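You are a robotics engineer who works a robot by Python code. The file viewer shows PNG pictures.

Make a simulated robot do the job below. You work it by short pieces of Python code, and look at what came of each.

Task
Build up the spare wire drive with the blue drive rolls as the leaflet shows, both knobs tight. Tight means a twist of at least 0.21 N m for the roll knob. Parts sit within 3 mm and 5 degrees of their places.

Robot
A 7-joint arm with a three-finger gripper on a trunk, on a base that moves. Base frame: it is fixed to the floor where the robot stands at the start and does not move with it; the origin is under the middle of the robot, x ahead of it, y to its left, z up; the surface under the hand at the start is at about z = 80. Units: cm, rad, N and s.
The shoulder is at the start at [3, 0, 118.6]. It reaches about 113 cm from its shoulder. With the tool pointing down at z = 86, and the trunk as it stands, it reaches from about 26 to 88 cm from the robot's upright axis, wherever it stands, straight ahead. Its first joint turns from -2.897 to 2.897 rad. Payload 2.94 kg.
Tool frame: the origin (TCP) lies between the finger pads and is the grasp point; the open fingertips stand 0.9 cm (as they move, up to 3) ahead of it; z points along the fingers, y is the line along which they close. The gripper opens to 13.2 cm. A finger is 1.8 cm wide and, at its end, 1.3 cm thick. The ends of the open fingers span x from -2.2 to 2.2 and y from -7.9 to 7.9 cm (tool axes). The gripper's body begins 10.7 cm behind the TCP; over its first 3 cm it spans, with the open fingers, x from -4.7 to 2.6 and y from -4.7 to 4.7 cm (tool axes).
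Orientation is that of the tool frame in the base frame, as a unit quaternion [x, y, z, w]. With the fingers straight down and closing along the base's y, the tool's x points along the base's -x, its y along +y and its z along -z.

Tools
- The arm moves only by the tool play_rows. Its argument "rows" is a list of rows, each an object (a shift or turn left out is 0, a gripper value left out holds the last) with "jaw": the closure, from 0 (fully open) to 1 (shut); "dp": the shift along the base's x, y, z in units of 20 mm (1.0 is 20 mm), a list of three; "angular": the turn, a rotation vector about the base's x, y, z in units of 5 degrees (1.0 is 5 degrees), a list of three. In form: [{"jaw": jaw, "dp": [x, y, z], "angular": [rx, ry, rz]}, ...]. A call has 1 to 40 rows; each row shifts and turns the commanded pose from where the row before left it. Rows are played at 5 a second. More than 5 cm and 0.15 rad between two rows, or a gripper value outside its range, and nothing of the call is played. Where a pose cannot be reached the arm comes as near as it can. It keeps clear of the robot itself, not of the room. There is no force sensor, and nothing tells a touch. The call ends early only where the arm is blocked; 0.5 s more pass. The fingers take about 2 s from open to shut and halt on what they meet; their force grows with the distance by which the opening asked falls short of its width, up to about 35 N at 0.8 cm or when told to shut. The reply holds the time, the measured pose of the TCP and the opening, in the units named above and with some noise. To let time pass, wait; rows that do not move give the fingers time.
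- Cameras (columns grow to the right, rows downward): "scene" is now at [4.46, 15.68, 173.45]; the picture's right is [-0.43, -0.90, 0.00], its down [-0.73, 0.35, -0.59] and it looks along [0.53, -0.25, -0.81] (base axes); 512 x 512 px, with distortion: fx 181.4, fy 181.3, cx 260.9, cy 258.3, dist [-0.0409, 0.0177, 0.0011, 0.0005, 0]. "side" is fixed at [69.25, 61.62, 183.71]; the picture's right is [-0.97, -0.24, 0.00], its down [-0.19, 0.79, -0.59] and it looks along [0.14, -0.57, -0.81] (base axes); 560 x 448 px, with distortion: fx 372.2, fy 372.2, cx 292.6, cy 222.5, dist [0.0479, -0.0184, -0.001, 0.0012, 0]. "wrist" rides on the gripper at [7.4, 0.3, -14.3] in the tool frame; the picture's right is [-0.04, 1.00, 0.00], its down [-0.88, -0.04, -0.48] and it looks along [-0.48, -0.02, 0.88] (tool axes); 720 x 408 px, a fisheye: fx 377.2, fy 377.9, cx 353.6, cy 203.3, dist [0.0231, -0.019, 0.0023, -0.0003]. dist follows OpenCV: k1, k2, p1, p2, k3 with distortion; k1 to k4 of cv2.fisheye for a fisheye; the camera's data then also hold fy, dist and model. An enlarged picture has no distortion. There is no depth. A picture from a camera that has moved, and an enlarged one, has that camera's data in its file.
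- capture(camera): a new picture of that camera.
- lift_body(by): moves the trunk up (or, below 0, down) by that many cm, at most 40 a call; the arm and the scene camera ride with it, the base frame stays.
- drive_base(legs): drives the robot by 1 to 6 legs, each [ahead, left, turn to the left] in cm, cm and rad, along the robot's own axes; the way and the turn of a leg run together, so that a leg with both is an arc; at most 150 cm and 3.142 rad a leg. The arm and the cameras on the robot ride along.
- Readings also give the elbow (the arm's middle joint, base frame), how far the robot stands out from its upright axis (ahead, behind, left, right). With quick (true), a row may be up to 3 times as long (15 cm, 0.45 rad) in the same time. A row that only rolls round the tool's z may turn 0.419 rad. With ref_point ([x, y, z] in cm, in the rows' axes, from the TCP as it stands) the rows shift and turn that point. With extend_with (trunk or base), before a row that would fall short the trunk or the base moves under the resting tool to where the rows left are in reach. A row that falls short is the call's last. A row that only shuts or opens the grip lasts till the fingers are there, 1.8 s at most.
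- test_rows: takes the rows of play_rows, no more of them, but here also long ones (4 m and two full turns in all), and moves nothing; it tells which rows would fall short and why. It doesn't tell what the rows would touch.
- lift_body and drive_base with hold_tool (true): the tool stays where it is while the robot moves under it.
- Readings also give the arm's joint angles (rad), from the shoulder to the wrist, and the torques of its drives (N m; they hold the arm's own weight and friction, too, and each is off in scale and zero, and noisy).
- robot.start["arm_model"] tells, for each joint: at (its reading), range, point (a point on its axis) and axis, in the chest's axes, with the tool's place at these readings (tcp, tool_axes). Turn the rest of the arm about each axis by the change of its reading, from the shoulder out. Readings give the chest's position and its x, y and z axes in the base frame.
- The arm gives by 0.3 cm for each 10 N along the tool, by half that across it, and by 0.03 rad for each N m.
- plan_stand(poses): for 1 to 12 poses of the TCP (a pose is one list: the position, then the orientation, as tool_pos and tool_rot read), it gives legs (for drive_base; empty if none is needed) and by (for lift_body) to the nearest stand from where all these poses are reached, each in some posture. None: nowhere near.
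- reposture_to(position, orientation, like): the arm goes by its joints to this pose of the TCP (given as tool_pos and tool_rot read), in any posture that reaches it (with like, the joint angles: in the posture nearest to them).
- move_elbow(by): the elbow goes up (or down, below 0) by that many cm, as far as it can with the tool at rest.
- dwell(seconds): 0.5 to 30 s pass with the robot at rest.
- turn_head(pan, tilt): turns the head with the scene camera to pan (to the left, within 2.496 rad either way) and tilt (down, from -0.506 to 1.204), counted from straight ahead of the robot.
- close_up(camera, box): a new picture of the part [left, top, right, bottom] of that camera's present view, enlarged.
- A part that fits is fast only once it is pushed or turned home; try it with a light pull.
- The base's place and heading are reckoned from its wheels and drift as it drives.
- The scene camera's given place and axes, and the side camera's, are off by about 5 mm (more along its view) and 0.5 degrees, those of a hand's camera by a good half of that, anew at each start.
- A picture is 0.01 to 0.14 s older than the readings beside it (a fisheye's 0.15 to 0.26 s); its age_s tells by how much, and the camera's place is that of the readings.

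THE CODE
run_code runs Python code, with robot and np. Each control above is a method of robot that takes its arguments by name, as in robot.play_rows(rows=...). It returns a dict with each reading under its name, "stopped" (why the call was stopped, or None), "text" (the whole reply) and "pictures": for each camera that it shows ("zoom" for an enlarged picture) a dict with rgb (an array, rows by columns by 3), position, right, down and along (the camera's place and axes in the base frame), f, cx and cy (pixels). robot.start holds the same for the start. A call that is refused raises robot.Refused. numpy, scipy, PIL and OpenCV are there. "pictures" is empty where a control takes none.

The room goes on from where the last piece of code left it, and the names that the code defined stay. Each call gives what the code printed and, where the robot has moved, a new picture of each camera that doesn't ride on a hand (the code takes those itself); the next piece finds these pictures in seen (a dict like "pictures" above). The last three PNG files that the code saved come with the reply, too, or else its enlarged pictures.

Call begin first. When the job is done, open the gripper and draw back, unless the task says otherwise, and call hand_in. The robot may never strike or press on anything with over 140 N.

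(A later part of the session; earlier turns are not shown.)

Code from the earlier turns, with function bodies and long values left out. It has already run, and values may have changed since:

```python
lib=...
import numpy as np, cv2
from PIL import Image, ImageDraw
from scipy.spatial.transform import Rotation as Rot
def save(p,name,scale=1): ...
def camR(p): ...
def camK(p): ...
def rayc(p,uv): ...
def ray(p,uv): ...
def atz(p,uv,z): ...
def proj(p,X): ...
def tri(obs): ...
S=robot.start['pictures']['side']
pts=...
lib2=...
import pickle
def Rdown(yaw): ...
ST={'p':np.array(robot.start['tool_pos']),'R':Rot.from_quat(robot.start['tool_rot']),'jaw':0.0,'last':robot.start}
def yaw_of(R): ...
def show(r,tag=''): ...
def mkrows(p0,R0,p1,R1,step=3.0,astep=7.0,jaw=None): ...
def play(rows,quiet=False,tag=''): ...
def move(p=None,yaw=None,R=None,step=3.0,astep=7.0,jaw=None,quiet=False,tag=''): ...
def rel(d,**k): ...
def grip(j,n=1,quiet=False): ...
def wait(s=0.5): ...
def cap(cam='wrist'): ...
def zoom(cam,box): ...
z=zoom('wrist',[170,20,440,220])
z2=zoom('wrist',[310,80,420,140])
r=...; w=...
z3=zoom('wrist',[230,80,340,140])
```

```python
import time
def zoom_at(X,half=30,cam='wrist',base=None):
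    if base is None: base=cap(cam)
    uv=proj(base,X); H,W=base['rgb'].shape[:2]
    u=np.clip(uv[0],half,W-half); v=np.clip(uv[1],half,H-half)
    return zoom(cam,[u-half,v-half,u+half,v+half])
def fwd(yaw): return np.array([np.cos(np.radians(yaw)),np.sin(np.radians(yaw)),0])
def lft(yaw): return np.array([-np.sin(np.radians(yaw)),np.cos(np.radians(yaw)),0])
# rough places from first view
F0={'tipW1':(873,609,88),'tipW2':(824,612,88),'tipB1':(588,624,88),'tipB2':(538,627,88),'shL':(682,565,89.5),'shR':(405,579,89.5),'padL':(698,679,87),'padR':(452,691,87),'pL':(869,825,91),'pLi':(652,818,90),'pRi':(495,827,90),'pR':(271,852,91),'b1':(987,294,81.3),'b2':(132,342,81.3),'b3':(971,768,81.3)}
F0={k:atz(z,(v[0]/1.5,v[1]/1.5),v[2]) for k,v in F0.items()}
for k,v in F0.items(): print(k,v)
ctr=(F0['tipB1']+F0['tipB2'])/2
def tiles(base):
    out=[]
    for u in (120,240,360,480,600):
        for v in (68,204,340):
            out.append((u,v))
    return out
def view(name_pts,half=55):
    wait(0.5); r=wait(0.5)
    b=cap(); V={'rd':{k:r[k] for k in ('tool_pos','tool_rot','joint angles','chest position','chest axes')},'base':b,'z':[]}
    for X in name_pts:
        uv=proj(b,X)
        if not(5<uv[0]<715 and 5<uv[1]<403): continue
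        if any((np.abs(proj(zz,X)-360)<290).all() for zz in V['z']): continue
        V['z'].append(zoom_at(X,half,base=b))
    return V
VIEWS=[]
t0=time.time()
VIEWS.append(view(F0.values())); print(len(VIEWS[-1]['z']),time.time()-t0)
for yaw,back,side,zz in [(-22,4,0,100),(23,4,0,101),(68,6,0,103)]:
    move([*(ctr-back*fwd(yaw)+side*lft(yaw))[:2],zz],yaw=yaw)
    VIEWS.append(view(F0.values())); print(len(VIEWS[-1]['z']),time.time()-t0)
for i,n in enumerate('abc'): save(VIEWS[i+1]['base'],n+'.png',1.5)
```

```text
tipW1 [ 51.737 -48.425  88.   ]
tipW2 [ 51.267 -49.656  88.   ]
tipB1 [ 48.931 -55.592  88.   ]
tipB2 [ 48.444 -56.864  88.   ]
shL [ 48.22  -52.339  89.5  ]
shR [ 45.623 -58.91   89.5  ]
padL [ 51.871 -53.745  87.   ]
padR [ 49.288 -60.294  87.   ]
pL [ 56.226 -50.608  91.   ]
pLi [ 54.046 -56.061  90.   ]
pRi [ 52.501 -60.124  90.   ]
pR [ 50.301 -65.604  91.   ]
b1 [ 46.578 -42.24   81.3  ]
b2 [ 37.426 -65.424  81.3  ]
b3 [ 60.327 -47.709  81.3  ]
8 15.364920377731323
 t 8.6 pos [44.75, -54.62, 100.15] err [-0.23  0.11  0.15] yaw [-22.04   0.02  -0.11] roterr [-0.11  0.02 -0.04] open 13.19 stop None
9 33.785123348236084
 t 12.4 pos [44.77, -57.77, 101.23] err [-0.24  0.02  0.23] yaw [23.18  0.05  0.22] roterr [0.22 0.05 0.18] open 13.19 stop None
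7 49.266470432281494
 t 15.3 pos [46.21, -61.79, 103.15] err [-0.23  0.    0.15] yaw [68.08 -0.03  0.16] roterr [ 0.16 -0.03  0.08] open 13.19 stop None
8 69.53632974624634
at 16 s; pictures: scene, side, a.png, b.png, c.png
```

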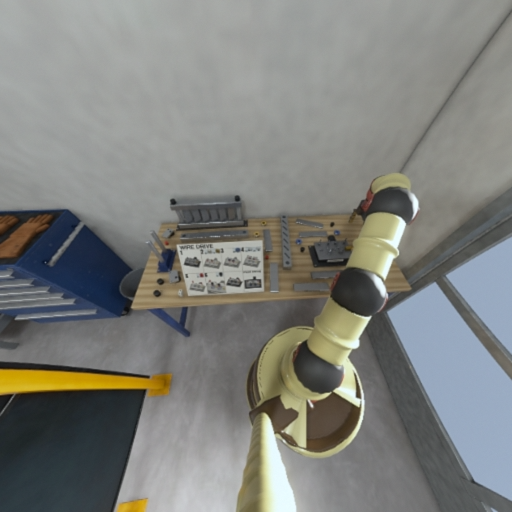

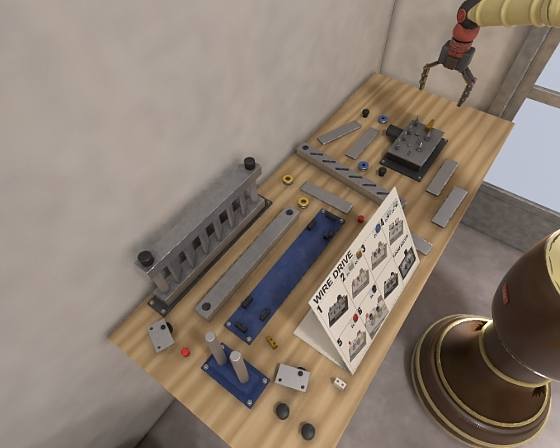

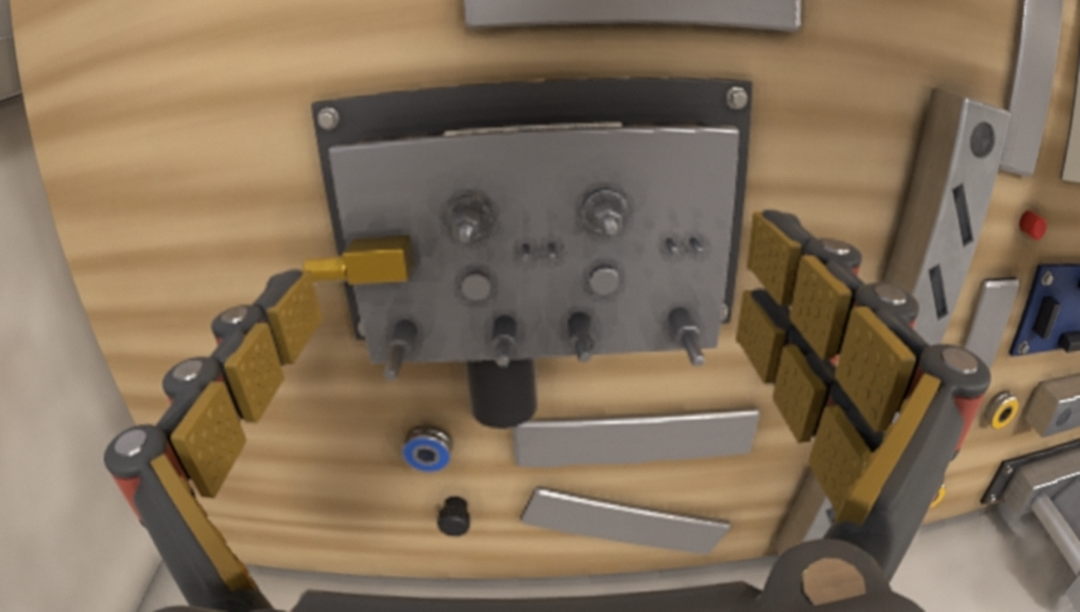

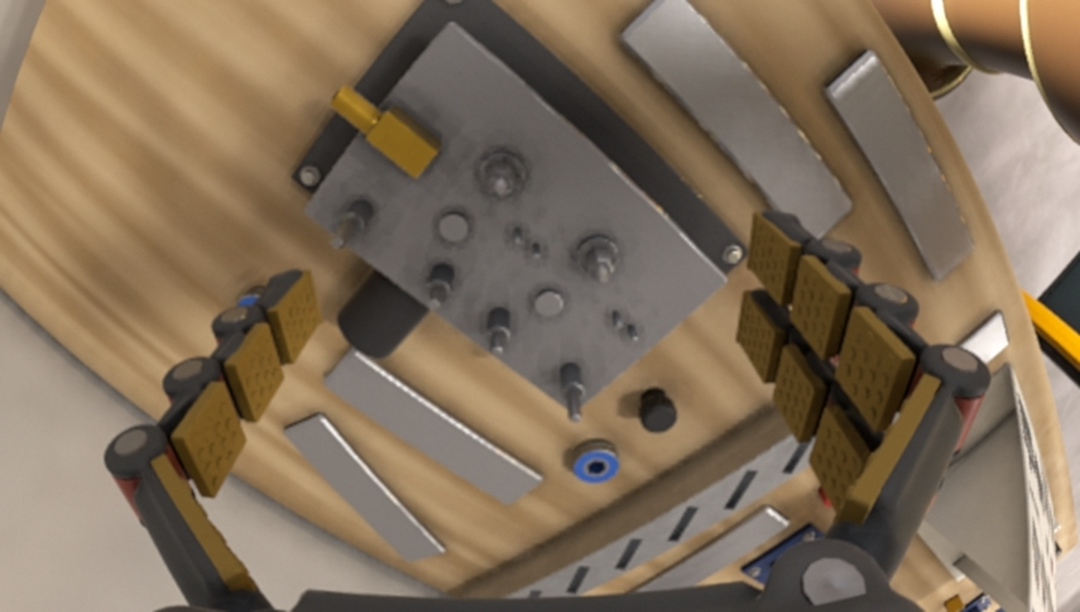

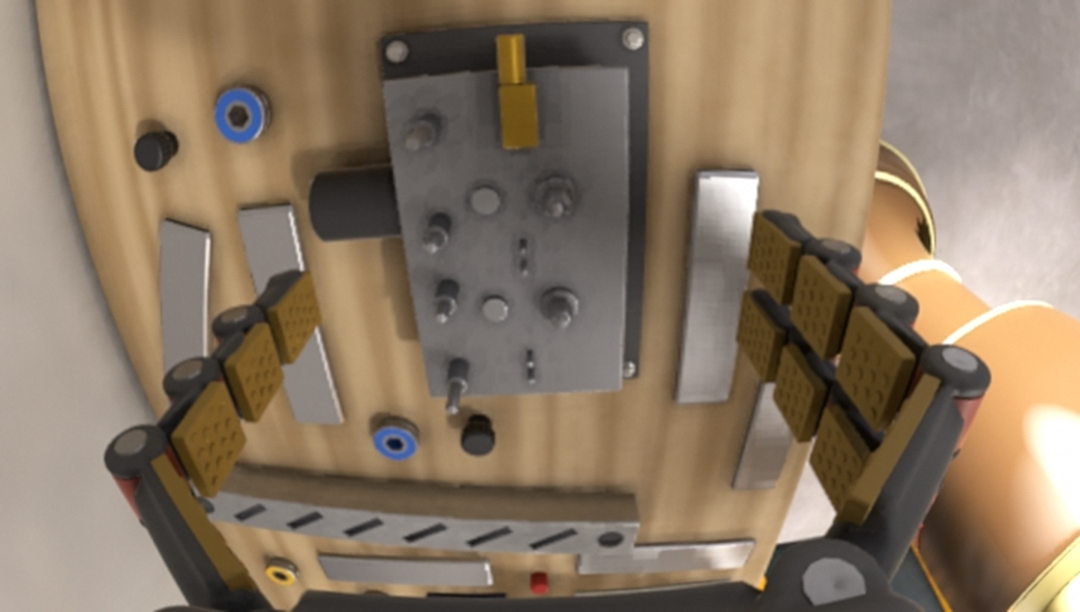

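```python
for yaw,back,side,zz in [(-67,3,0,101),(-112,5,0,101),(-170,3,0,101)]:
    move([*(ctr-back*fwd(yaw)+side*lft(yaw))[:2],zz],yaw=yaw)
    VIEWS.append(view(F0.values())); print(len(VIEWS[-1]['z']),VIEWS[-1]['rd'])
for i,n in enumerate('abc'): save(VIEWS[i+4]['base'],n+'.png',1.5)
pickle.dump(VIEWS,open('views.pkl','wb'))
```

```text
 t 20.7 pos [47.25, -53.37, 101.23] err [-0.27  0.1   0.23] yaw [-67.25   0.13   0.22] roterr [ 0.22  0.13 -0.25] open 13.19 stop None
7 {'tool_pos': [47.23, -53.4, 101.23], 'tool_rot': [0.552, 0.834, 0.001, -0.001], 'joint angles': [0.88, 0.564, 0.349, 1.248, 0.002, 0.981, 0.286], 'chest position': [0.48, -0.34, 118.6], 'chest axes': [[1.0, 0.0, -0.004], [0.0, 1.0, 0.0033], [0.004, -0.0033, 1.0]]}
 t 23.6 pos [50.3, -51.47, 101.07] err [-0.26  0.12  0.07] yaw [-112.02    0.06    0.1 ] roterr [ 0.1   0.06 -0.02] open 13.19 stop None
9 {'tool_pos': [50.31, -51.48, 101.06], 'tool_rot': [0.829, 0.56, 0.001, 0.0], 'joint angles': [0.829, 0.574, 0.346, 1.232, 0.005, 0.984, 1.122], 'chest position': [0.51, -0.32, 118.6], 'chest axes': [[1.0, 0.0, -0.0043], [0.0, 1.0, 0.0032], [0.0043, -0.0032, 1.0]]}
 t 26.8 pos [51.42, -55.65, 101.08] err [-0.22  0.06  0.08] yaw [-170.13    0.09   -0.24] roterr [-0.24  0.09 -0.13] open 13.19 stop None
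7 {'tool_pos': [51.39, -55.62, 101.11], 'tool_rot': [0.996, 0.087, -0.001, 0.002], 'joint angles': [0.855, 0.682, 0.297, 1.101, -0.002, 1.052, 2.114], 'chest position': [0.58, -0.4, 118.45], 'chest axes': [[1.0, 0.0, -0.0044], [0.0, 1.0, 0.0035], [0.0044, -0.0035, 1.0]]}
at 28 s; pictures: scene, side, a.png, b.png, c.png
```

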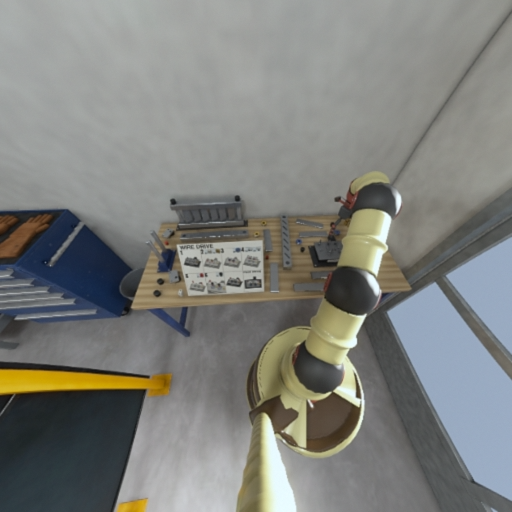

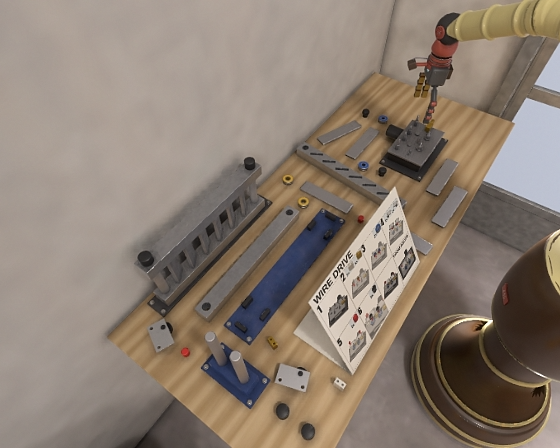

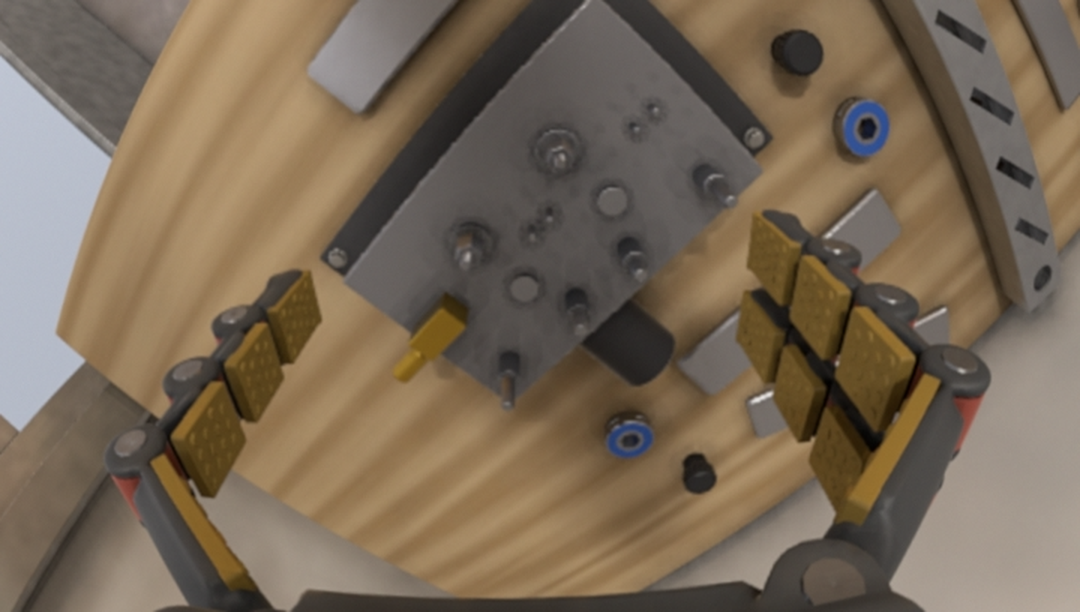

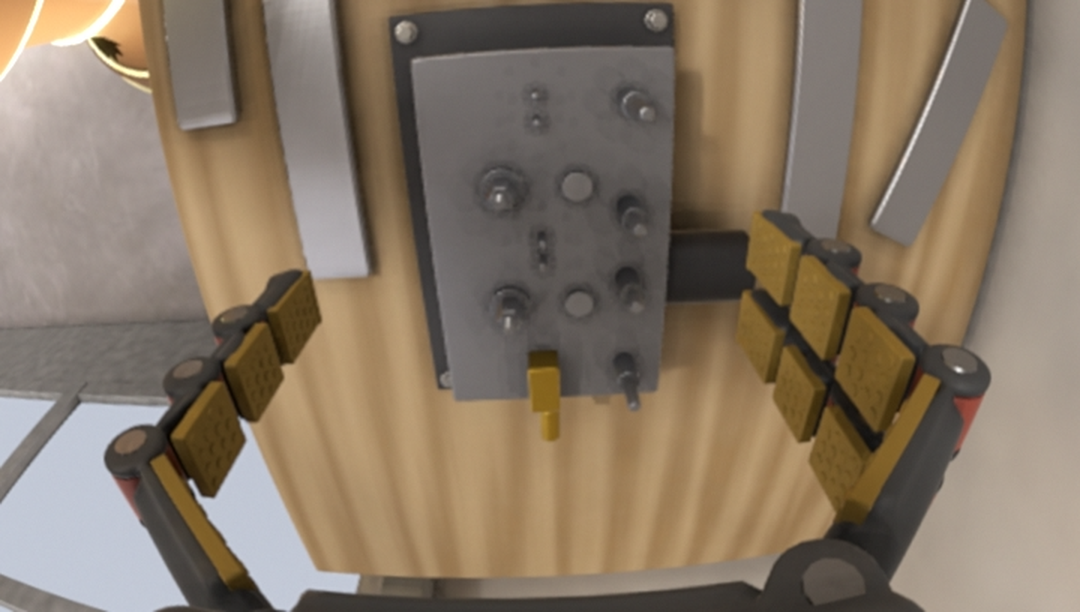

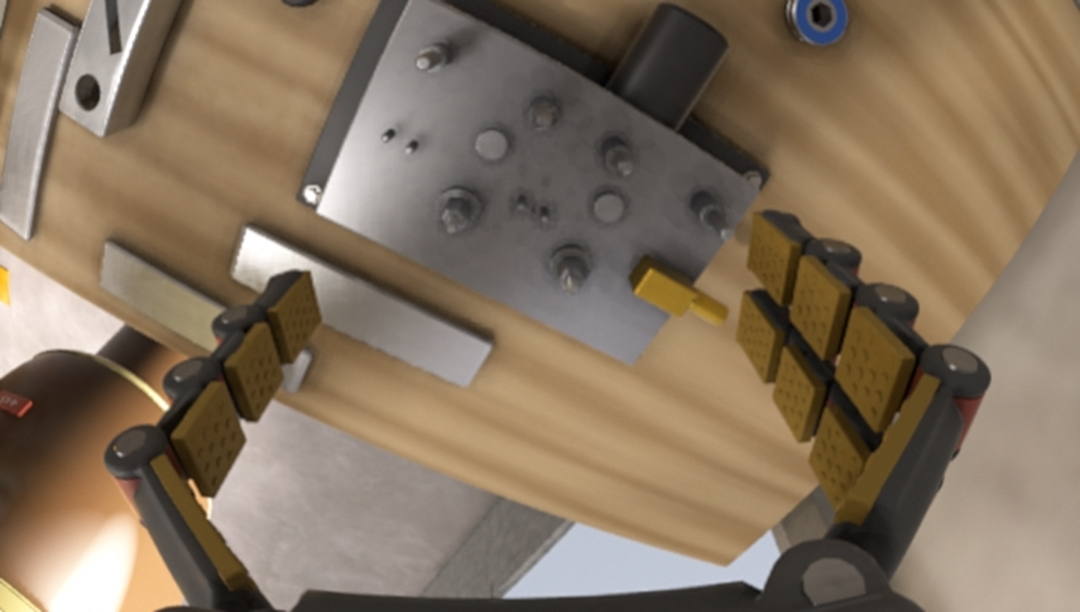

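```python
lib3 = r'''
def ortho(p,X,half=1.0,n=140,yaw=0.0,Rp=None):
    # top-down patch about X; picture up = fwd(yaw), picture left = lft(yaw)
    s=(np.arange(n)-(n-1)/2)*(2*half/n)
    a,b=np.meshgrid(s,s)
    e1,e2=(-lft(yaw),-fwd(yaw)) if Rp is None else Rp
    P=np.array(X)+a[...,None]*e1+b[...,None]*e2
    uv=proj(p,P.reshape(-1,3)).reshape(n,n,2).astype(np.float32)
    return cv2.remap(p['rgb'],uv[...,0],uv[...,1],cv2.INTER_CUBIC,borderMode=cv2.BORDER_CONSTANT)
def bestz(V,X):
    d=[np.abs(proj(zz,X)-360).max() for zz in V['z']]
    i=int(np.argmin(d)); return V['z'][i] if d[i]<345 else None
def stretch(im):
    g=im.astype(float); lo,hi=np.percentile(g,1),np.percentile(g,99.5)
    return np.clip((g-lo)/(hi-lo+1e-6)*255,0,255).astype(np.uint8)
'''
open('lib3.py','w').write(lib3); exec(lib3)
def sheet(F,keys,half=1.0,n=150):
    rows=[]
    for k in keys:
        row=[]
        for V in VIEWS:
            p=bestz(V,F[k])
            im=stretch(ortho(p,F[k],half,n,-22)) if p is not None else np.zeros((n,n,3),np.uint8)
            im=im.copy(); cv2.drawMarker(im,(n//2,n//2),(255,0,0),cv2.MARKER_CROSS,8,1); im[0]=255; im[:,0]=255
            row.append(im)
        rows.append(np.hstack(row))
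    return np.vstack(rows)
ks=list(F0)
save(sheet(F0,ks[:8],1.5),'a.png'); save(sheet(F0,ks[8:],1.5),'b.png')
```

```text
at 28 s; pictures: a.png, b.png
```

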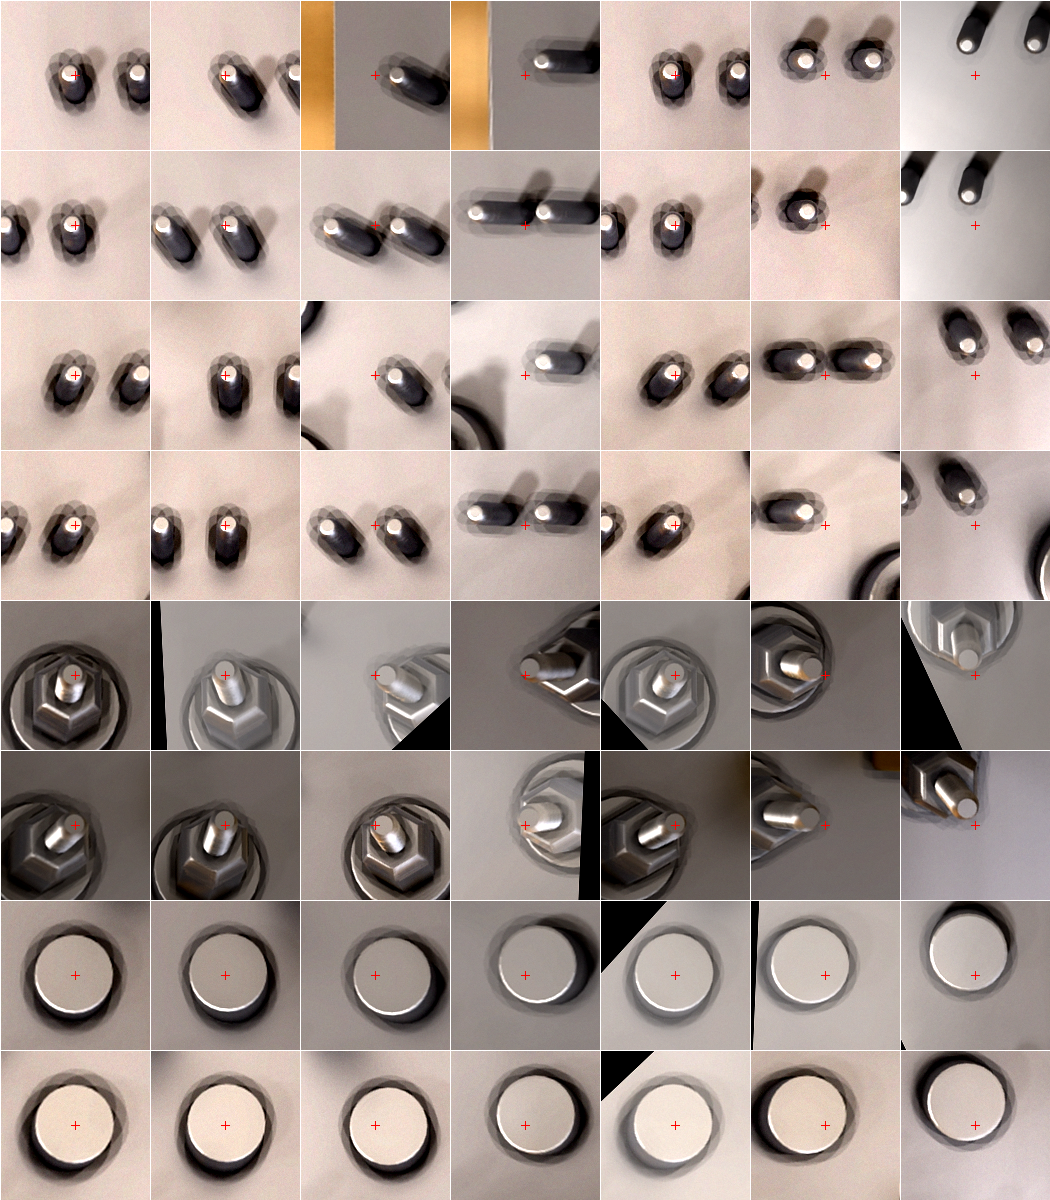

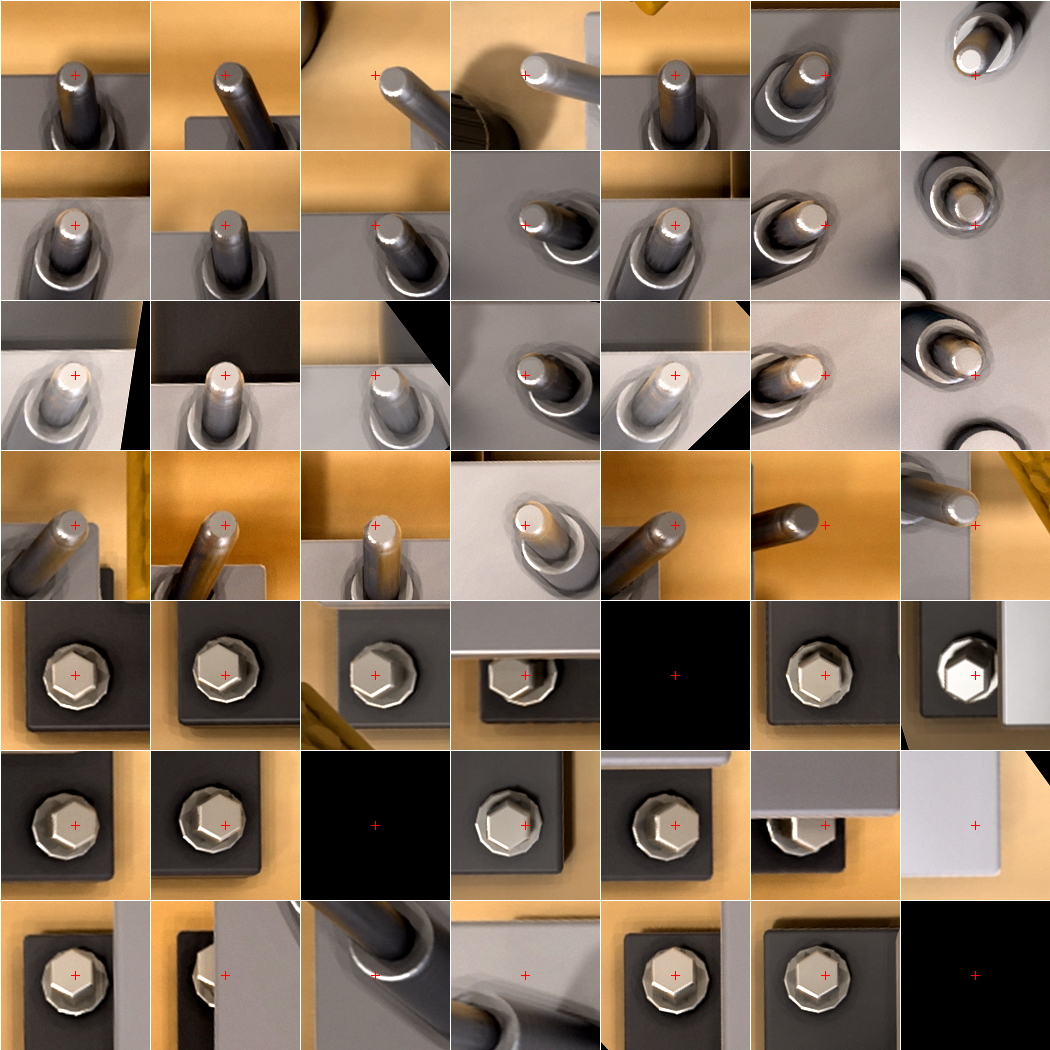

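```python
from scipy.optimize import least_squares, minimize
from scipy import ndimage as ndi
man={'tipW1':[(69,73),(226,74),(397,75),(541,61),(669,71),(805,60),(965,44)],
'tipW2':[(71,223),(230,223),(398,226),(543,212),(674,222),(807,211),(967,196)],
'tipB1':[(74,373),(229,372),(394,374),(542,361),(674,372),(807,360),(967,345)],
'tipB2':[(71,523),(226,523),(391,524),(542,512),(671,523),(805,511),(966,496)],
'shL':[(72,675),(224,670),(385,675),(529,667),(670,673),(813,667),(967,659)],
'shR':[(74,823),(224,820),(382,825),(526,818),(674,822),(811,818),(967,808)],
'padL':[(73,975),(228,971),(391,975),(537,963),(674,972),(810,963),(968,950)],
'padR':[(74,1123),(226,1122),(388,1124),(535,1113),(673,1123),(806,1113),(966,1101)],
'pL':[(73,73),(230,73),(393,79),(534,69),(674,73),(814,69),(970,60)],
'pLi':[(74,222),(228,221),(389,227),(533,216),(675,222),(813,216),(968,206)],
'pRi':[(72,374),(225,374),(385,379),(531,369),(674,375),(809,370),(968,360)],
'pR':[(72,523),(223,523),(381,528),(528,518),(672,525),(804,519),(965,509)]}
OBS=[]
for k,l in man.items():
    for i,(u,v) in enumerate(l):
        a=((u%150)-74.5)*0.02; b=((v%150)-74.5)*0.02
        P=F0[k]-a*lft(-22)-b*fwd(-22)
        p=bestz(VIEWS[i],F0[k]); OBS.append((k,i,rayc(p,proj(p,P))[0]))
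def corr(p,he):
    R=camR(p); return np.array(p['position'])+R@he[:3], R@Rot.from_rotvec(he[3:6]).as_matrix()
def BA(OBS,F,sp=0.03,sr=0.001,so=0.0004):
    keys=sorted({o[0] for o in OBS}); nv=len(VIEWS)
    def un(x): return x[:6],x[6:6+6*nv].reshape(nv,6),dict(zip(keys,x[6+6*nv:].reshape(-1,3)))
    def f(x):
        he,dv,P=un(x); res=[]
        cams=[]
        for i,V in enumerate(VIEWS):
            o,R=corr(V['base'],he); cams.append((o+dv[i,:3],Rot.from_rotvec(dv[i,3:]).as_matrix()@R))
        for k,i,d in OBS:
            o,R=cams[i]; c=R.T@(P[k]-o); c/=np.linalg.norm(c); res.append((c-d)/so)
        return np.r_[np.ravel(res),he[:3]/0.3,he[3:]/0.005,(dv[:,:3]/sp).ravel(),(dv[:,3:]/sr).ravel()]
    x0=np.r_[np.zeros(6+6*nv),np.ravel([F[k] for k in keys])]
    s=least_squares(f,x0,loss='soft_l1',f_scale=2)
    he,dv,P=un(s.x); cov=np.linalg.inv(s.jac.T@s.jac)
    print('he',he[:3],np.degrees(he[3:]),'sd',np.sqrt(np.diag(cov))[:3],np.degrees(np.sqrt(np.diag(cov))[3:6]))
    print('rms',np.sqrt(np.mean(s.fun[:3*len(OBS)]**2)*1.5)*so); print(np.c_[dv[:,:3],np.degrees(dv[:,3:])])
    return he,dv,P
he,dv,F1=BA(OBS,F0,so=0.0007)
for k,v in F1.items(): print(k,v)
```

```text
he [-0.004 -0.14  -0.082] [-0.296  0.069  0.106] sd [0.065 0.163 0.272] [0.104 0.139 0.222]
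rms 0.0004254438118329686
[[ 0.006  0.002 -0.014  0.012 -0.01  -0.008]
 [-0.035  0.014 -0.016  0.01   0.074  0.033]
 [ 0.028  0.01   0.061  0.033 -0.097  0.023]
 [ 0.01  -0.039 -0.007 -0.089 -0.017 -0.026]
 [ 0.021  0.018 -0.035  0.093 -0.037  0.043]
 [-0.008 -0.009  0.027 -0.047  0.022 -0.042]
 [-0.025 -0.001 -0.002  0.003  0.057 -0.025]]
pL [ 56.503 -50.6    90.595]
pLi [ 54.329 -56.159  89.564]
pR [ 50.479 -65.77   90.607]
pRi [ 52.697 -60.232  89.589]
padL [ 52.18  -53.816  86.373]
padR [ 49.532 -60.482  86.385]
shL [ 48.389 -52.301  89.125]
shR [ 45.74  -58.966  89.18 ]
tipB1 [ 49.209 -55.744  87.222]
tipB2 [ 48.708 -57.008  87.217]
tipW1 [ 52.143 -48.307  87.15 ]
tipW2 [ 51.614 -49.627  87.188]
at 28 s; pictures: none, as the robot has not moved
```

```python
ctr=(F1['tipB1']+F1['tipB2'])/2
P12=list(F1.values())
def tilt(yaw,ax,deg): return Rot.from_rotvec(ax*deg,degrees=True)*Rdown(yaw)
def aim(R,X,dist):
    # TCP place so that the wrist camera looks at X from dist
    al=R.apply([-0.48,-0.02,0.88]); return X-al*dist-R.apply([7.4,0.3,-14.3])
for R,dist in [(tilt(-112,lft(-112),28),28),(tilt(-112,fwd(-112),25),32),(tilt(-112,fwd(-112),-25),32),(Rdown(-112),48),(tilt(-22,lft(-22),-15),34)]:
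    p=aim(R,ctr,dist); print(p)
    if p[2]<100: p[2]=100
    move(p,R=R)
    VIEWS.append(view(P12)); print(len(VIEWS[-1]['z']))
pickle.dump(VIEWS,open('views.pkl','wb'))
```

```text
[ 49.379 -56.03   99.184]
 t 30.2 pos [49.22, -55.85, 100.14] err [-0.16  0.18  0.14] yaw [-109.38  -10.16   26.43] roterr [ 0.14 -0.14  0.21] open 13.19 stop None
7
[ 46.795 -46.917  99.924]
 t 33.4 pos [46.65, -46.58, 100.29] err [-0.14  0.34  0.29] yaw [-113.68  -23.1    -9.64] roterr [0.14 0.02 0.32] open 13.19 stop None
7
[ 57.657 -51.305  99.637]
 t 36.9 pos [57.34, -51.18, 100.11] err [-0.32  0.13  0.11] yaw [-114.04   23.17   10.07] roterr [0.16 0.1  0.01] open 13.19 stop None
7
[ 55.429 -42.122 115.159]
 t 40.3 pos [54.96, -42.0, 115.47] err [-0.47  0.12  0.31] yaw [-111.76    0.25   -0.03] roterr [-0.03  0.25  0.24] open 13.19 stop None
6
[ 37.363 -51.282  99.998]
 t 44.4 pos [37.04, -51.12, 100.39] err [-0.32  0.16  0.39] yaw [-22.44 -13.85  -5.82] roterr [-0.15  0.06  0.24] open 13.19 stop None
7
at 45 s; pictures: scene, side, 164_zoom.png, 165_zoom.png, 166_zoom.png
```

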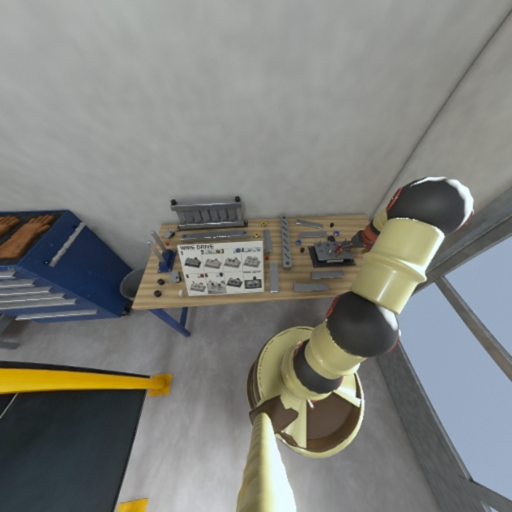

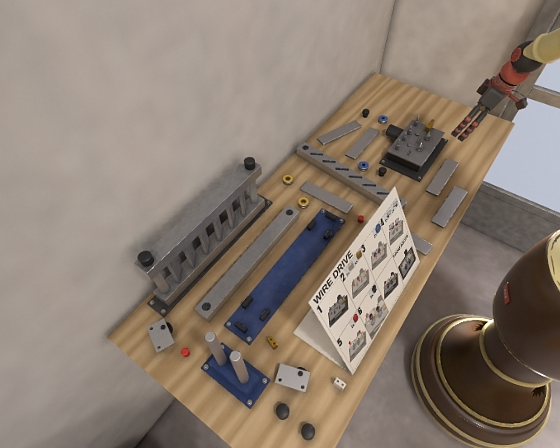

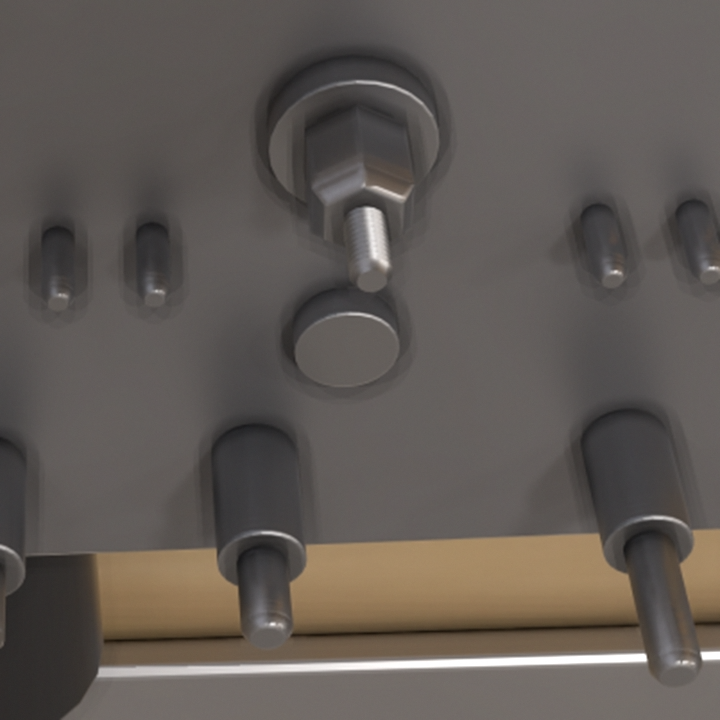

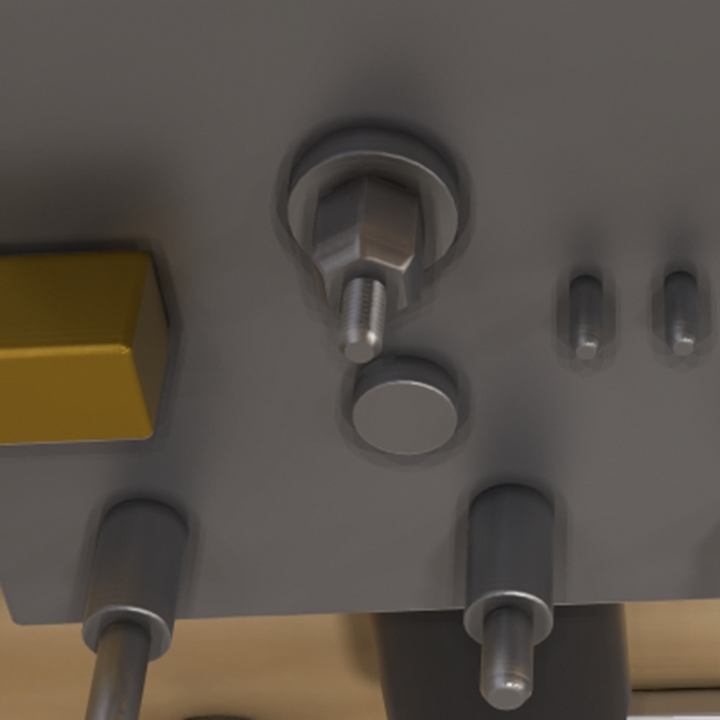

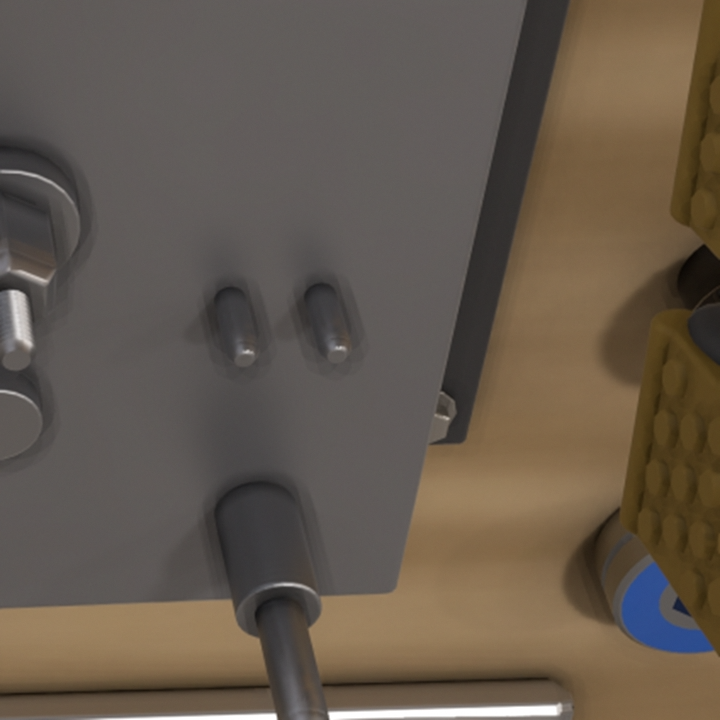

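```python
lib4 = r'''
from scipy.optimize import least_squares, minimize
from scipy import ndimage as ndi
def fixcam(p,he,dv=None):
    q=dict(p); R=camR(p); o=np.array(p['position'])+R@he[:3]; R=R@Rot.from_rotvec(he[3:6]).as_matrix()
    if dv is not None: o=o+dv[:3]; R=Rot.from_rotvec(dv[3:]).as_matrix()@R
    q['position']=o; q['right'],q['down'],q['along']=R.T; return q
def circfit(p,X,r,search=0.15,sign=1,res=0.01,chan=None,Rp=None,sig=1.2,rvar=0.0,arc=None,clipq=0.6):
    # finds the centre of a circle of radius r in the level plane through X; sign=1: bright inside
    half=r*(1+rvar)+search+0.08; n=int(2*half/res)|1; res=2*half/n
    if Rp is None: Rp=(np.array([1.,0,0]),np.array([0,1.,0]))
    im=ortho(p,X,half,n,Rp=Rp).astype(float)
    g=im.mean(2) if chan is None else chan(im)
    gx=ndi.gaussian_filter(g,sig,order=(0,1)); gy=ndi.gaussian_filter(g,sig,order=(1,0))
    th=np.linspace(0,2*np.pi,72,endpoint=False) if arc is None else np.radians(np.linspace(arc[0],arc[1],60))
    c,s=np.cos(th),np.sin(th); m=(n-1)/2
    def sc(cx,cy,rr):
        x=m+(cx[...,None]+rr*c)/res; y=m+(cy[...,None]+rr*s)/res
        v=-(ndi.map_coordinates(gx,[y,x],order=1)*c+ndi.map_coordinates(gy,[y,x],order=1)*s)
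        v=np.abs(v) if sign==0 else v*sign
        return (np.sign(v)*np.abs(v)**clipq).mean(-1)
    t=np.arange(-search,search+1e-9,res*1.5); A,B=np.meshgrid(t,t)
    best=None
    for rr in (np.linspace(r*(1-rvar),r*(1+rvar),max(3,int(2*r*rvar/res)|1)) if rvar else [r]):
        Sx=sc(A,B,rr); i=np.unravel_index(Sx.argmax(),Sx.shape)
        if best is None or Sx[i]>best[0]: best=(Sx[i],A[i],B[i],rr)
    x0=np.array(best[1:] if rvar else best[1:3])
    o=minimize(lambda x:-sc(np.array([x[0]]),np.array([x[1]]),x[2] if rvar else r)[0],x0,method='Nelder-Mead',options={'xatol':5e-4,'fatol':1e-4,'initial_simplex':np.vstack([x0,x0+np.eye(len(x0))*res])})
    return np.array(X)+o.x[0]*Rp[0]+o.x[1]*Rp[1], (o.x[2] if rvar else r), -o.fun
'''
open('lib4.py','w').write(lib4); exec(lib4)
RAD={k:(0.14 if 'tip' in k else 0.78 if 'pad' in k else 0.2 if 'sh' in k else 0.21) for k in F1}
def detect(F,he,dv,search):
    OBS=[];rows=[]
    for k in F:
        row=[];rs=[]
        for i,V in enumerate(VIEWS):
            p=bestz(V,F[k]); n=88
            if p is None: row.append(np.zeros((n,n,3),np.uint8)); continue
            q=fixcam(p,he,dv[i] if i<len(dv) else None)
            X,rr,s=circfit(q,F[k],RAD[k],search[i],sign=0 if 'sh' in k else 1,rvar=0.06)
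            rs.append(rr)
            OBS.append((k,i,rayc(q,proj(q,X))[0]))
            h=RAD[k]*1.0+0.25
            im=stretch(ortho(q,X,h,n,-22)).copy(); 
            for t in np.linspace(0,6.28,16,endpoint=False): im[int(round(43.5+rr/h*44*np.sin(t))),int(round(43.5+rr/h*44*np.cos(t)))]=(255,0,0)
            row.append(im)
        rows.append(np.hstack(row)); print(k,np.round(np.median(rs),3),end='; ')
    return OBS,np.vstack(rows)
OBS2,im=detect(F1,he,dv,[0.08]*7+[0.3]*5); save(im,'a.png')
he2,dv2,F2=BA(OBS2,F1,so=0.0004)
for k,v in F2.items(): print(k,v)
```

```text
pL 0.264; pLi 0.223; pR 0.222; pRi 0.221; padL 0.796; padR 0.796; shL 0.197; shR 0.196; tipB1 0.157; tipB2 0.157; tipW1 0.154; tipW2 0.154; he [-0.018 -0.296  0.044] [-0.516  0.071  0.233] sd [0.039 0.041 0.104] [0.059 0.075 0.129]
rms 0.001454117865595083
[[-0.    -0.006 -0.054 -0.013  0.043  0.031]
 [-0.043  0.007 -0.025  0.033  0.079  0.007]
 [ 0.02   0.018  0.027  0.031 -0.095  0.004]
 [ 0.014 -0.037 -0.012 -0.141  0.022  0.025]
 [ 0.011  0.021 -0.051  0.103 -0.045 -0.094]
 [-0.014 -0.034 -0.022 -0.056  0.072 -0.006]
 [-0.023  0.02  -0.014 -0.027  0.102  0.016]
 [ 0.005  0.008  0.033  0.069 -0.036  0.   ]
 [-0.002 -0.058  0.01  -0.052 -0.021  0.006]
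 [ 0.059  0.005  0.137 -0.016  0.01   0.049]
 [-0.019  0.006  0.023  0.028  0.048 -0.014]
 [ 0.002  0.03   0.009  0.003 -0.059 -0.058]]
pL [ 56.454 -50.609  90.451]
pLi [ 54.25  -56.175  89.493]
pR [ 50.448 -65.706  90.488]
pRi [ 52.644 -60.234  89.482]
padL [ 52.135 -53.839  86.333]
padR [ 49.481 -60.486  86.333]
shL [ 48.366 -52.329  89.042]
shR [ 45.708 -58.967  89.065]
tipB1 [ 49.179 -55.754  87.116]
tipB2 [ 48.664 -57.046  87.122]
tipW1 [ 52.121 -48.366  87.127]
tipW2 [ 51.609 -49.656  87.124]
at 45 s; pictures: a.png
```

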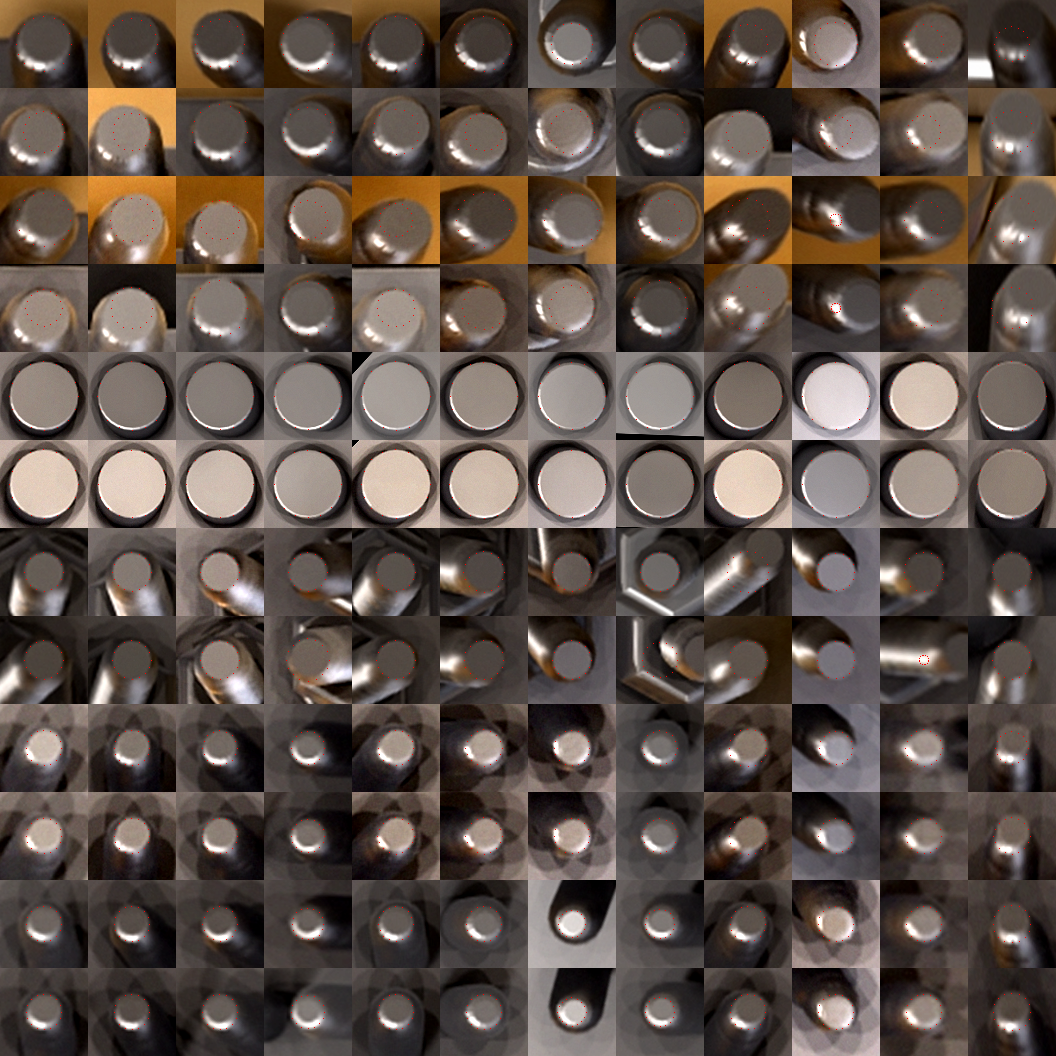

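```python
RAD={k:(0.16 if 'tip' in k else 0.8 if 'pad' in k else 0.2 if 'sh' in k else 0.265) for k in F1}
def detect(F,he,dv,search):
    OBS=[];rows=[]
    for k in F:
        row=[]
        for i,V in enumerate(VIEWS):
            p=bestz(V,F[k]); n=88
            if p is None: row.append(np.zeros((n,n,3),np.uint8)); continue
            q=fixcam(p,he,dv[i])
            X,rr,s=circfit(q,F[k],RAD[k],search,sign=0 if ('sh' in k or k[:2] in('pL','pR')) else 1,clipq=0.5)
            if np.linalg.norm(X-F[k])<0.08: OBS.append((k,i,rayc(q,proj(q,X))[0]))
            h=RAD[k]*1.0+0.25
            im=stretch(ortho(q,X,h,n,-22)).copy(); 
            for t in np.linspace(0,6.28,16,endpoint=False): im[int(round(43.5+rr/h*44*np.sin(t))),int(round(43.5+rr/h*44*np.cos(t)))]=(255,0,0)
            row.append(im)
        rows.append(np.hstack(row))
    return OBS,np.vstack(rows)
Fx=F2;hex_=he2;dvx=dv2
for it in range(2):
    OBS3,im=detect(Fx,hex_,dvx,0.045)
    hex_,dvx,Fx=BA(OBS3,Fx,so=0.0003)
save(im,'a.png'); print(len(OBS3))
for k,v in Fx.items(): print(k,v)
HE=hex_; F3=Fx; DV=dvx
u=(F3['padL']-F3['padR']); u[2]=0; u/=np.linalg.norm(u); print('drive yaw',np.degrees(np.arctan2(-u[0],u[1])))
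f=np.array([u[1],-u[0],0]); O=(F3['tipB1']+F3['tipB2'])/2
for k,v in F3.items(): print(k,np.array([(v-O)@f,(v-O)@u,v[2]]))
```

```text
he [ 0.015 -0.187 -0.012] [-0.322  0.015  0.209] sd [0.03  0.034 0.092] [0.045 0.059 0.098]
rms 0.00034695848939133645
[[ 0.01  -0.008 -0.041  0.002  0.006  0.007]
 [-0.054 -0.007 -0.032  0.055  0.067  0.006]
 [ 0.021  0.011  0.046  0.02  -0.086  0.03 ]
 [ 0.011 -0.038 -0.009 -0.12   0.032 -0.004]
 [ 0.017  0.038 -0.053  0.057 -0.018 -0.023]
 [-0.013 -0.034  0.003 -0.042  0.049 -0.032]
 [-0.044  0.005  0.008  0.002  0.046  0.033]
 [ 0.004  0.007  0.018  0.112 -0.045 -0.026]
 [ 0.    -0.034  0.    -0.051 -0.011  0.011]
 [ 0.042  0.009  0.053 -0.024  0.038  0.054]
 [-0.017  0.016  0.006 -0.005  0.06  -0.005]
 [ 0.008  0.033  0.001  0.016 -0.047 -0.057]]
he [ 0.044 -0.176  0.023] [-0.291 -0.034  0.163] sd [0.03  0.034 0.091] [0.044 0.058 0.094]
rms 0.0003484394797393267
[[ 0.008 -0.009 -0.04   0.013  0.007  0.003]
 [-0.061 -0.001 -0.034  0.022  0.072  0.052]
 [ 0.02   0.009  0.044  0.001 -0.084  0.075]
 [ 0.011 -0.021 -0.026 -0.131  0.036 -0.022]
 [ 0.012  0.037 -0.044  0.067 -0.02  -0.025]
 [-0.014 -0.033  0.012 -0.039  0.041 -0.045]
 [-0.03   0.005  0.009 -0.007  0.06   0.018]
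 [ 0.004  0.006  0.023  0.101 -0.032 -0.052]
 [ 0.001 -0.038 -0.004 -0.035 -0.002 -0.005]
 [ 0.042  0.003  0.049 -0.013  0.035  0.062]
 [-0.014  0.016  0.015 -0.018  0.053 -0.002]
 [ 0.008  0.025 -0.004  0.03  -0.051 -0.046]]
142
pL [ 56.48  -50.604  90.443]
pLi [ 54.26  -56.17   89.495]
pR [ 50.468 -65.77   90.421]
pRi [ 52.647 -60.231  89.5  ]
padL [ 52.141 -53.832  86.285]
padR [ 49.487 -60.489  86.286]
shL [ 48.367 -52.33   89.035]
shR [ 45.712 -58.985  89.04 ]
tipB1 [ 49.183 -55.754  87.078]
tipB2 [ 48.667 -57.047  87.08 ]
tipW1 [ 52.13  -48.356  87.072]
tipW2 [ 51.615 -49.65   87.071]
drive yaw -21.74249179955314
pL [ 4.87   8.183 90.443]
pLi [ 4.869  2.191 89.495]
pR [ 4.904 -8.131 90.421]
pRi [ 4.876 -2.179 89.5  ]
padL [ 2.036  3.577 86.285]
padR [ 2.036 -3.589 86.286]
shL [-2.027  3.574 89.035]
shR [-2.027 -3.59  89.04 ]
tipB1 [-0.     0.696 87.078]
tipB2 [ 0.    -0.696 87.08 ]
tipW1 [-0.003  8.659 87.072]
tipW2 [-0.002  7.267 87.071]
at 45 s; pictures: a.png
```

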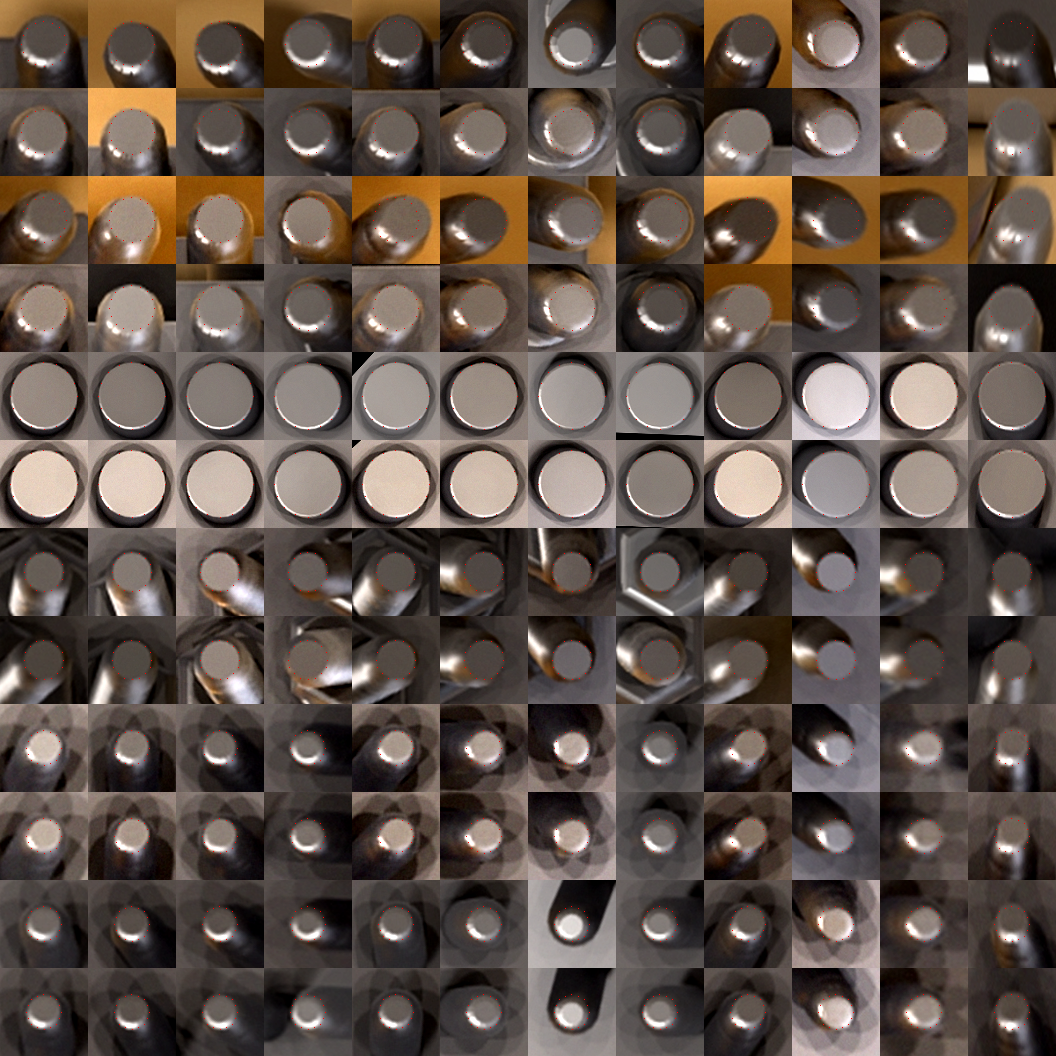

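```python
NOM={'pL':(4.9,8.2),'pLi':(4.9,2.2),'pRi':(4.9,-2.2),'pR':(4.9,-8.2),'padL':(2.04,3.6),'padR':(2.04,-3.6),'shL':(-2.04,3.6),'shR':(-2.04,-3.6),'tipB1':(0,.7),'tipB2':(0,-.7),'tipW1':(0,8.7),'tipW2':(0,7.3)}
grp={'pL':0,'pR':0,'pLi':1,'pRi':1,'padL':2,'padR':2,'shL':3,'shR':3,'tipB1':4,'tipB2':4,'tipW1':4,'tipW2':4}
nv=len(VIEWS)
def mod(x): return {k:np.array([x[0],x[1],x[3+grp[k]]])+v[0]*fwd(x[2])+v[1]*lft(x[2]) for k,v in NOM.items()}
def ff(x):
    he=x[8:14];dv=x[14:].reshape(nv,6);P=mod(x);res=[];cams=[]
    for i,V in enumerate(VIEWS):
        o,R=corr(V['base'],he); cams.append((o+dv[i,:3],Rot.from_rotvec(dv[i,3:]).as_matrix()@R))
    for k,i,d in OBS3:
        o,R=cams[i]; c=R.T@(P[k]-o); c/=np.linalg.norm(c); res.append((c-d)/0.0003)
    return np.r_[np.ravel(res),he[:3]/0.3,he[3:]/0.005,(dv[:,:3]/0.03).ravel(),(dv[:,3:]/0.001).ravel()]
s=least_squares(ff,np.r_[O[:2],-21.74,90.4,89.5,86.3,89,87.1,HE,DV.ravel()],loss='soft_l1',f_scale=2)
print(s.x[:8],s.x[8:11],np.degrees(s.x[11:14])); print(s.x[14:].reshape(nv,6)*[1,1,1,57.3,57.3,57.3])
HE=s.x[8:14]; DV=s.x[14:].reshape(nv,6); DR=s.x[:3].copy(); F4=mod(s.x)
def dpt(x,y,z,D=None):
    D=DR if D is None else D
    return np.array([D[0],D[1],z])+x*fwd(D[2])+y*lft(D[2])
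# side elevations: project on vertical planes through the features
def elev(i,X,half=2.6,n=500):
    V=VIEWS[i]; p=bestz(V,X); q=fixcam(p,HE,DV[i])
    d=X-q['position']; d[2]=0; d/=np.linalg.norm(d); e1=np.cross(d,[0,0,1.])
    im=stretch(ortho(q,X,half,n,Rp=(e1,np.array([0,0,-1.])))).copy()
    for zz in np.arange(np.ceil((X[2]-half)*2)/2,X[2]+half,0.5):
        v=int(round((n-1)/2-(zz-X[2])/half*n/2)); cv2.line(im,(0,v),(n,v),(255,255,0) if zz%1==0 else (0,160,255),1); cv2.putText(im,f'{zz:.1f}',(2,v-2),0,0.4,(255,0,0),1)
    for a in np.arange(-2,2.1,0.5): uu=int(round((n-1)/2+a/half*n/2)); cv2.line(im,(uu,n-15),(uu,n),(255,0,0),1)
    return im
save(np.vstack([np.hstack([elev(11,dpt(-2.04,3.6,87)),elev(11,dpt(0,7.3,87))]),np.hstack([elev(11,dpt(4.9,2.2,87.5)),elev(11,dpt(4.9,8.2,88))])]),'a.png')
```

```text
[ 48.928 -56.404 -21.623  90.447  89.504  86.291  89.052  87.08 ] [ 0.029 -0.173 -0.134] [-0.304 -0.004  0.129]
[[ 0.011  0.005 -0.016  0.016 -0.016  0.005]
 [-0.051 -0.001 -0.039  0.014  0.078  0.04 ]
 [ 0.021  0.006  0.053  0.012 -0.08   0.061]
 [ 0.01  -0.04  -0.028 -0.098  0.042 -0.035]
 [ 0.014  0.027 -0.064  0.047 -0.023 -0.007]
 [-0.022 -0.043  0.005 -0.029  0.046 -0.018]
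 [-0.045 -0.002  0.013 -0.002  0.061  0.014]
 [ 0.002  0.005  0.014  0.117 -0.036 -0.06 ]
 [ 0.001 -0.039 -0.018 -0.035 -0.015 -0.003]
 [ 0.045  0.008  0.059 -0.005  0.037  0.054]
 [-0.011  0.039  0.039 -0.012  0.057 -0.001]
 [ 0.015  0.026 -0.011  0.024 -0.033 -0.053]]
at 45 s; pictures: a.png
```

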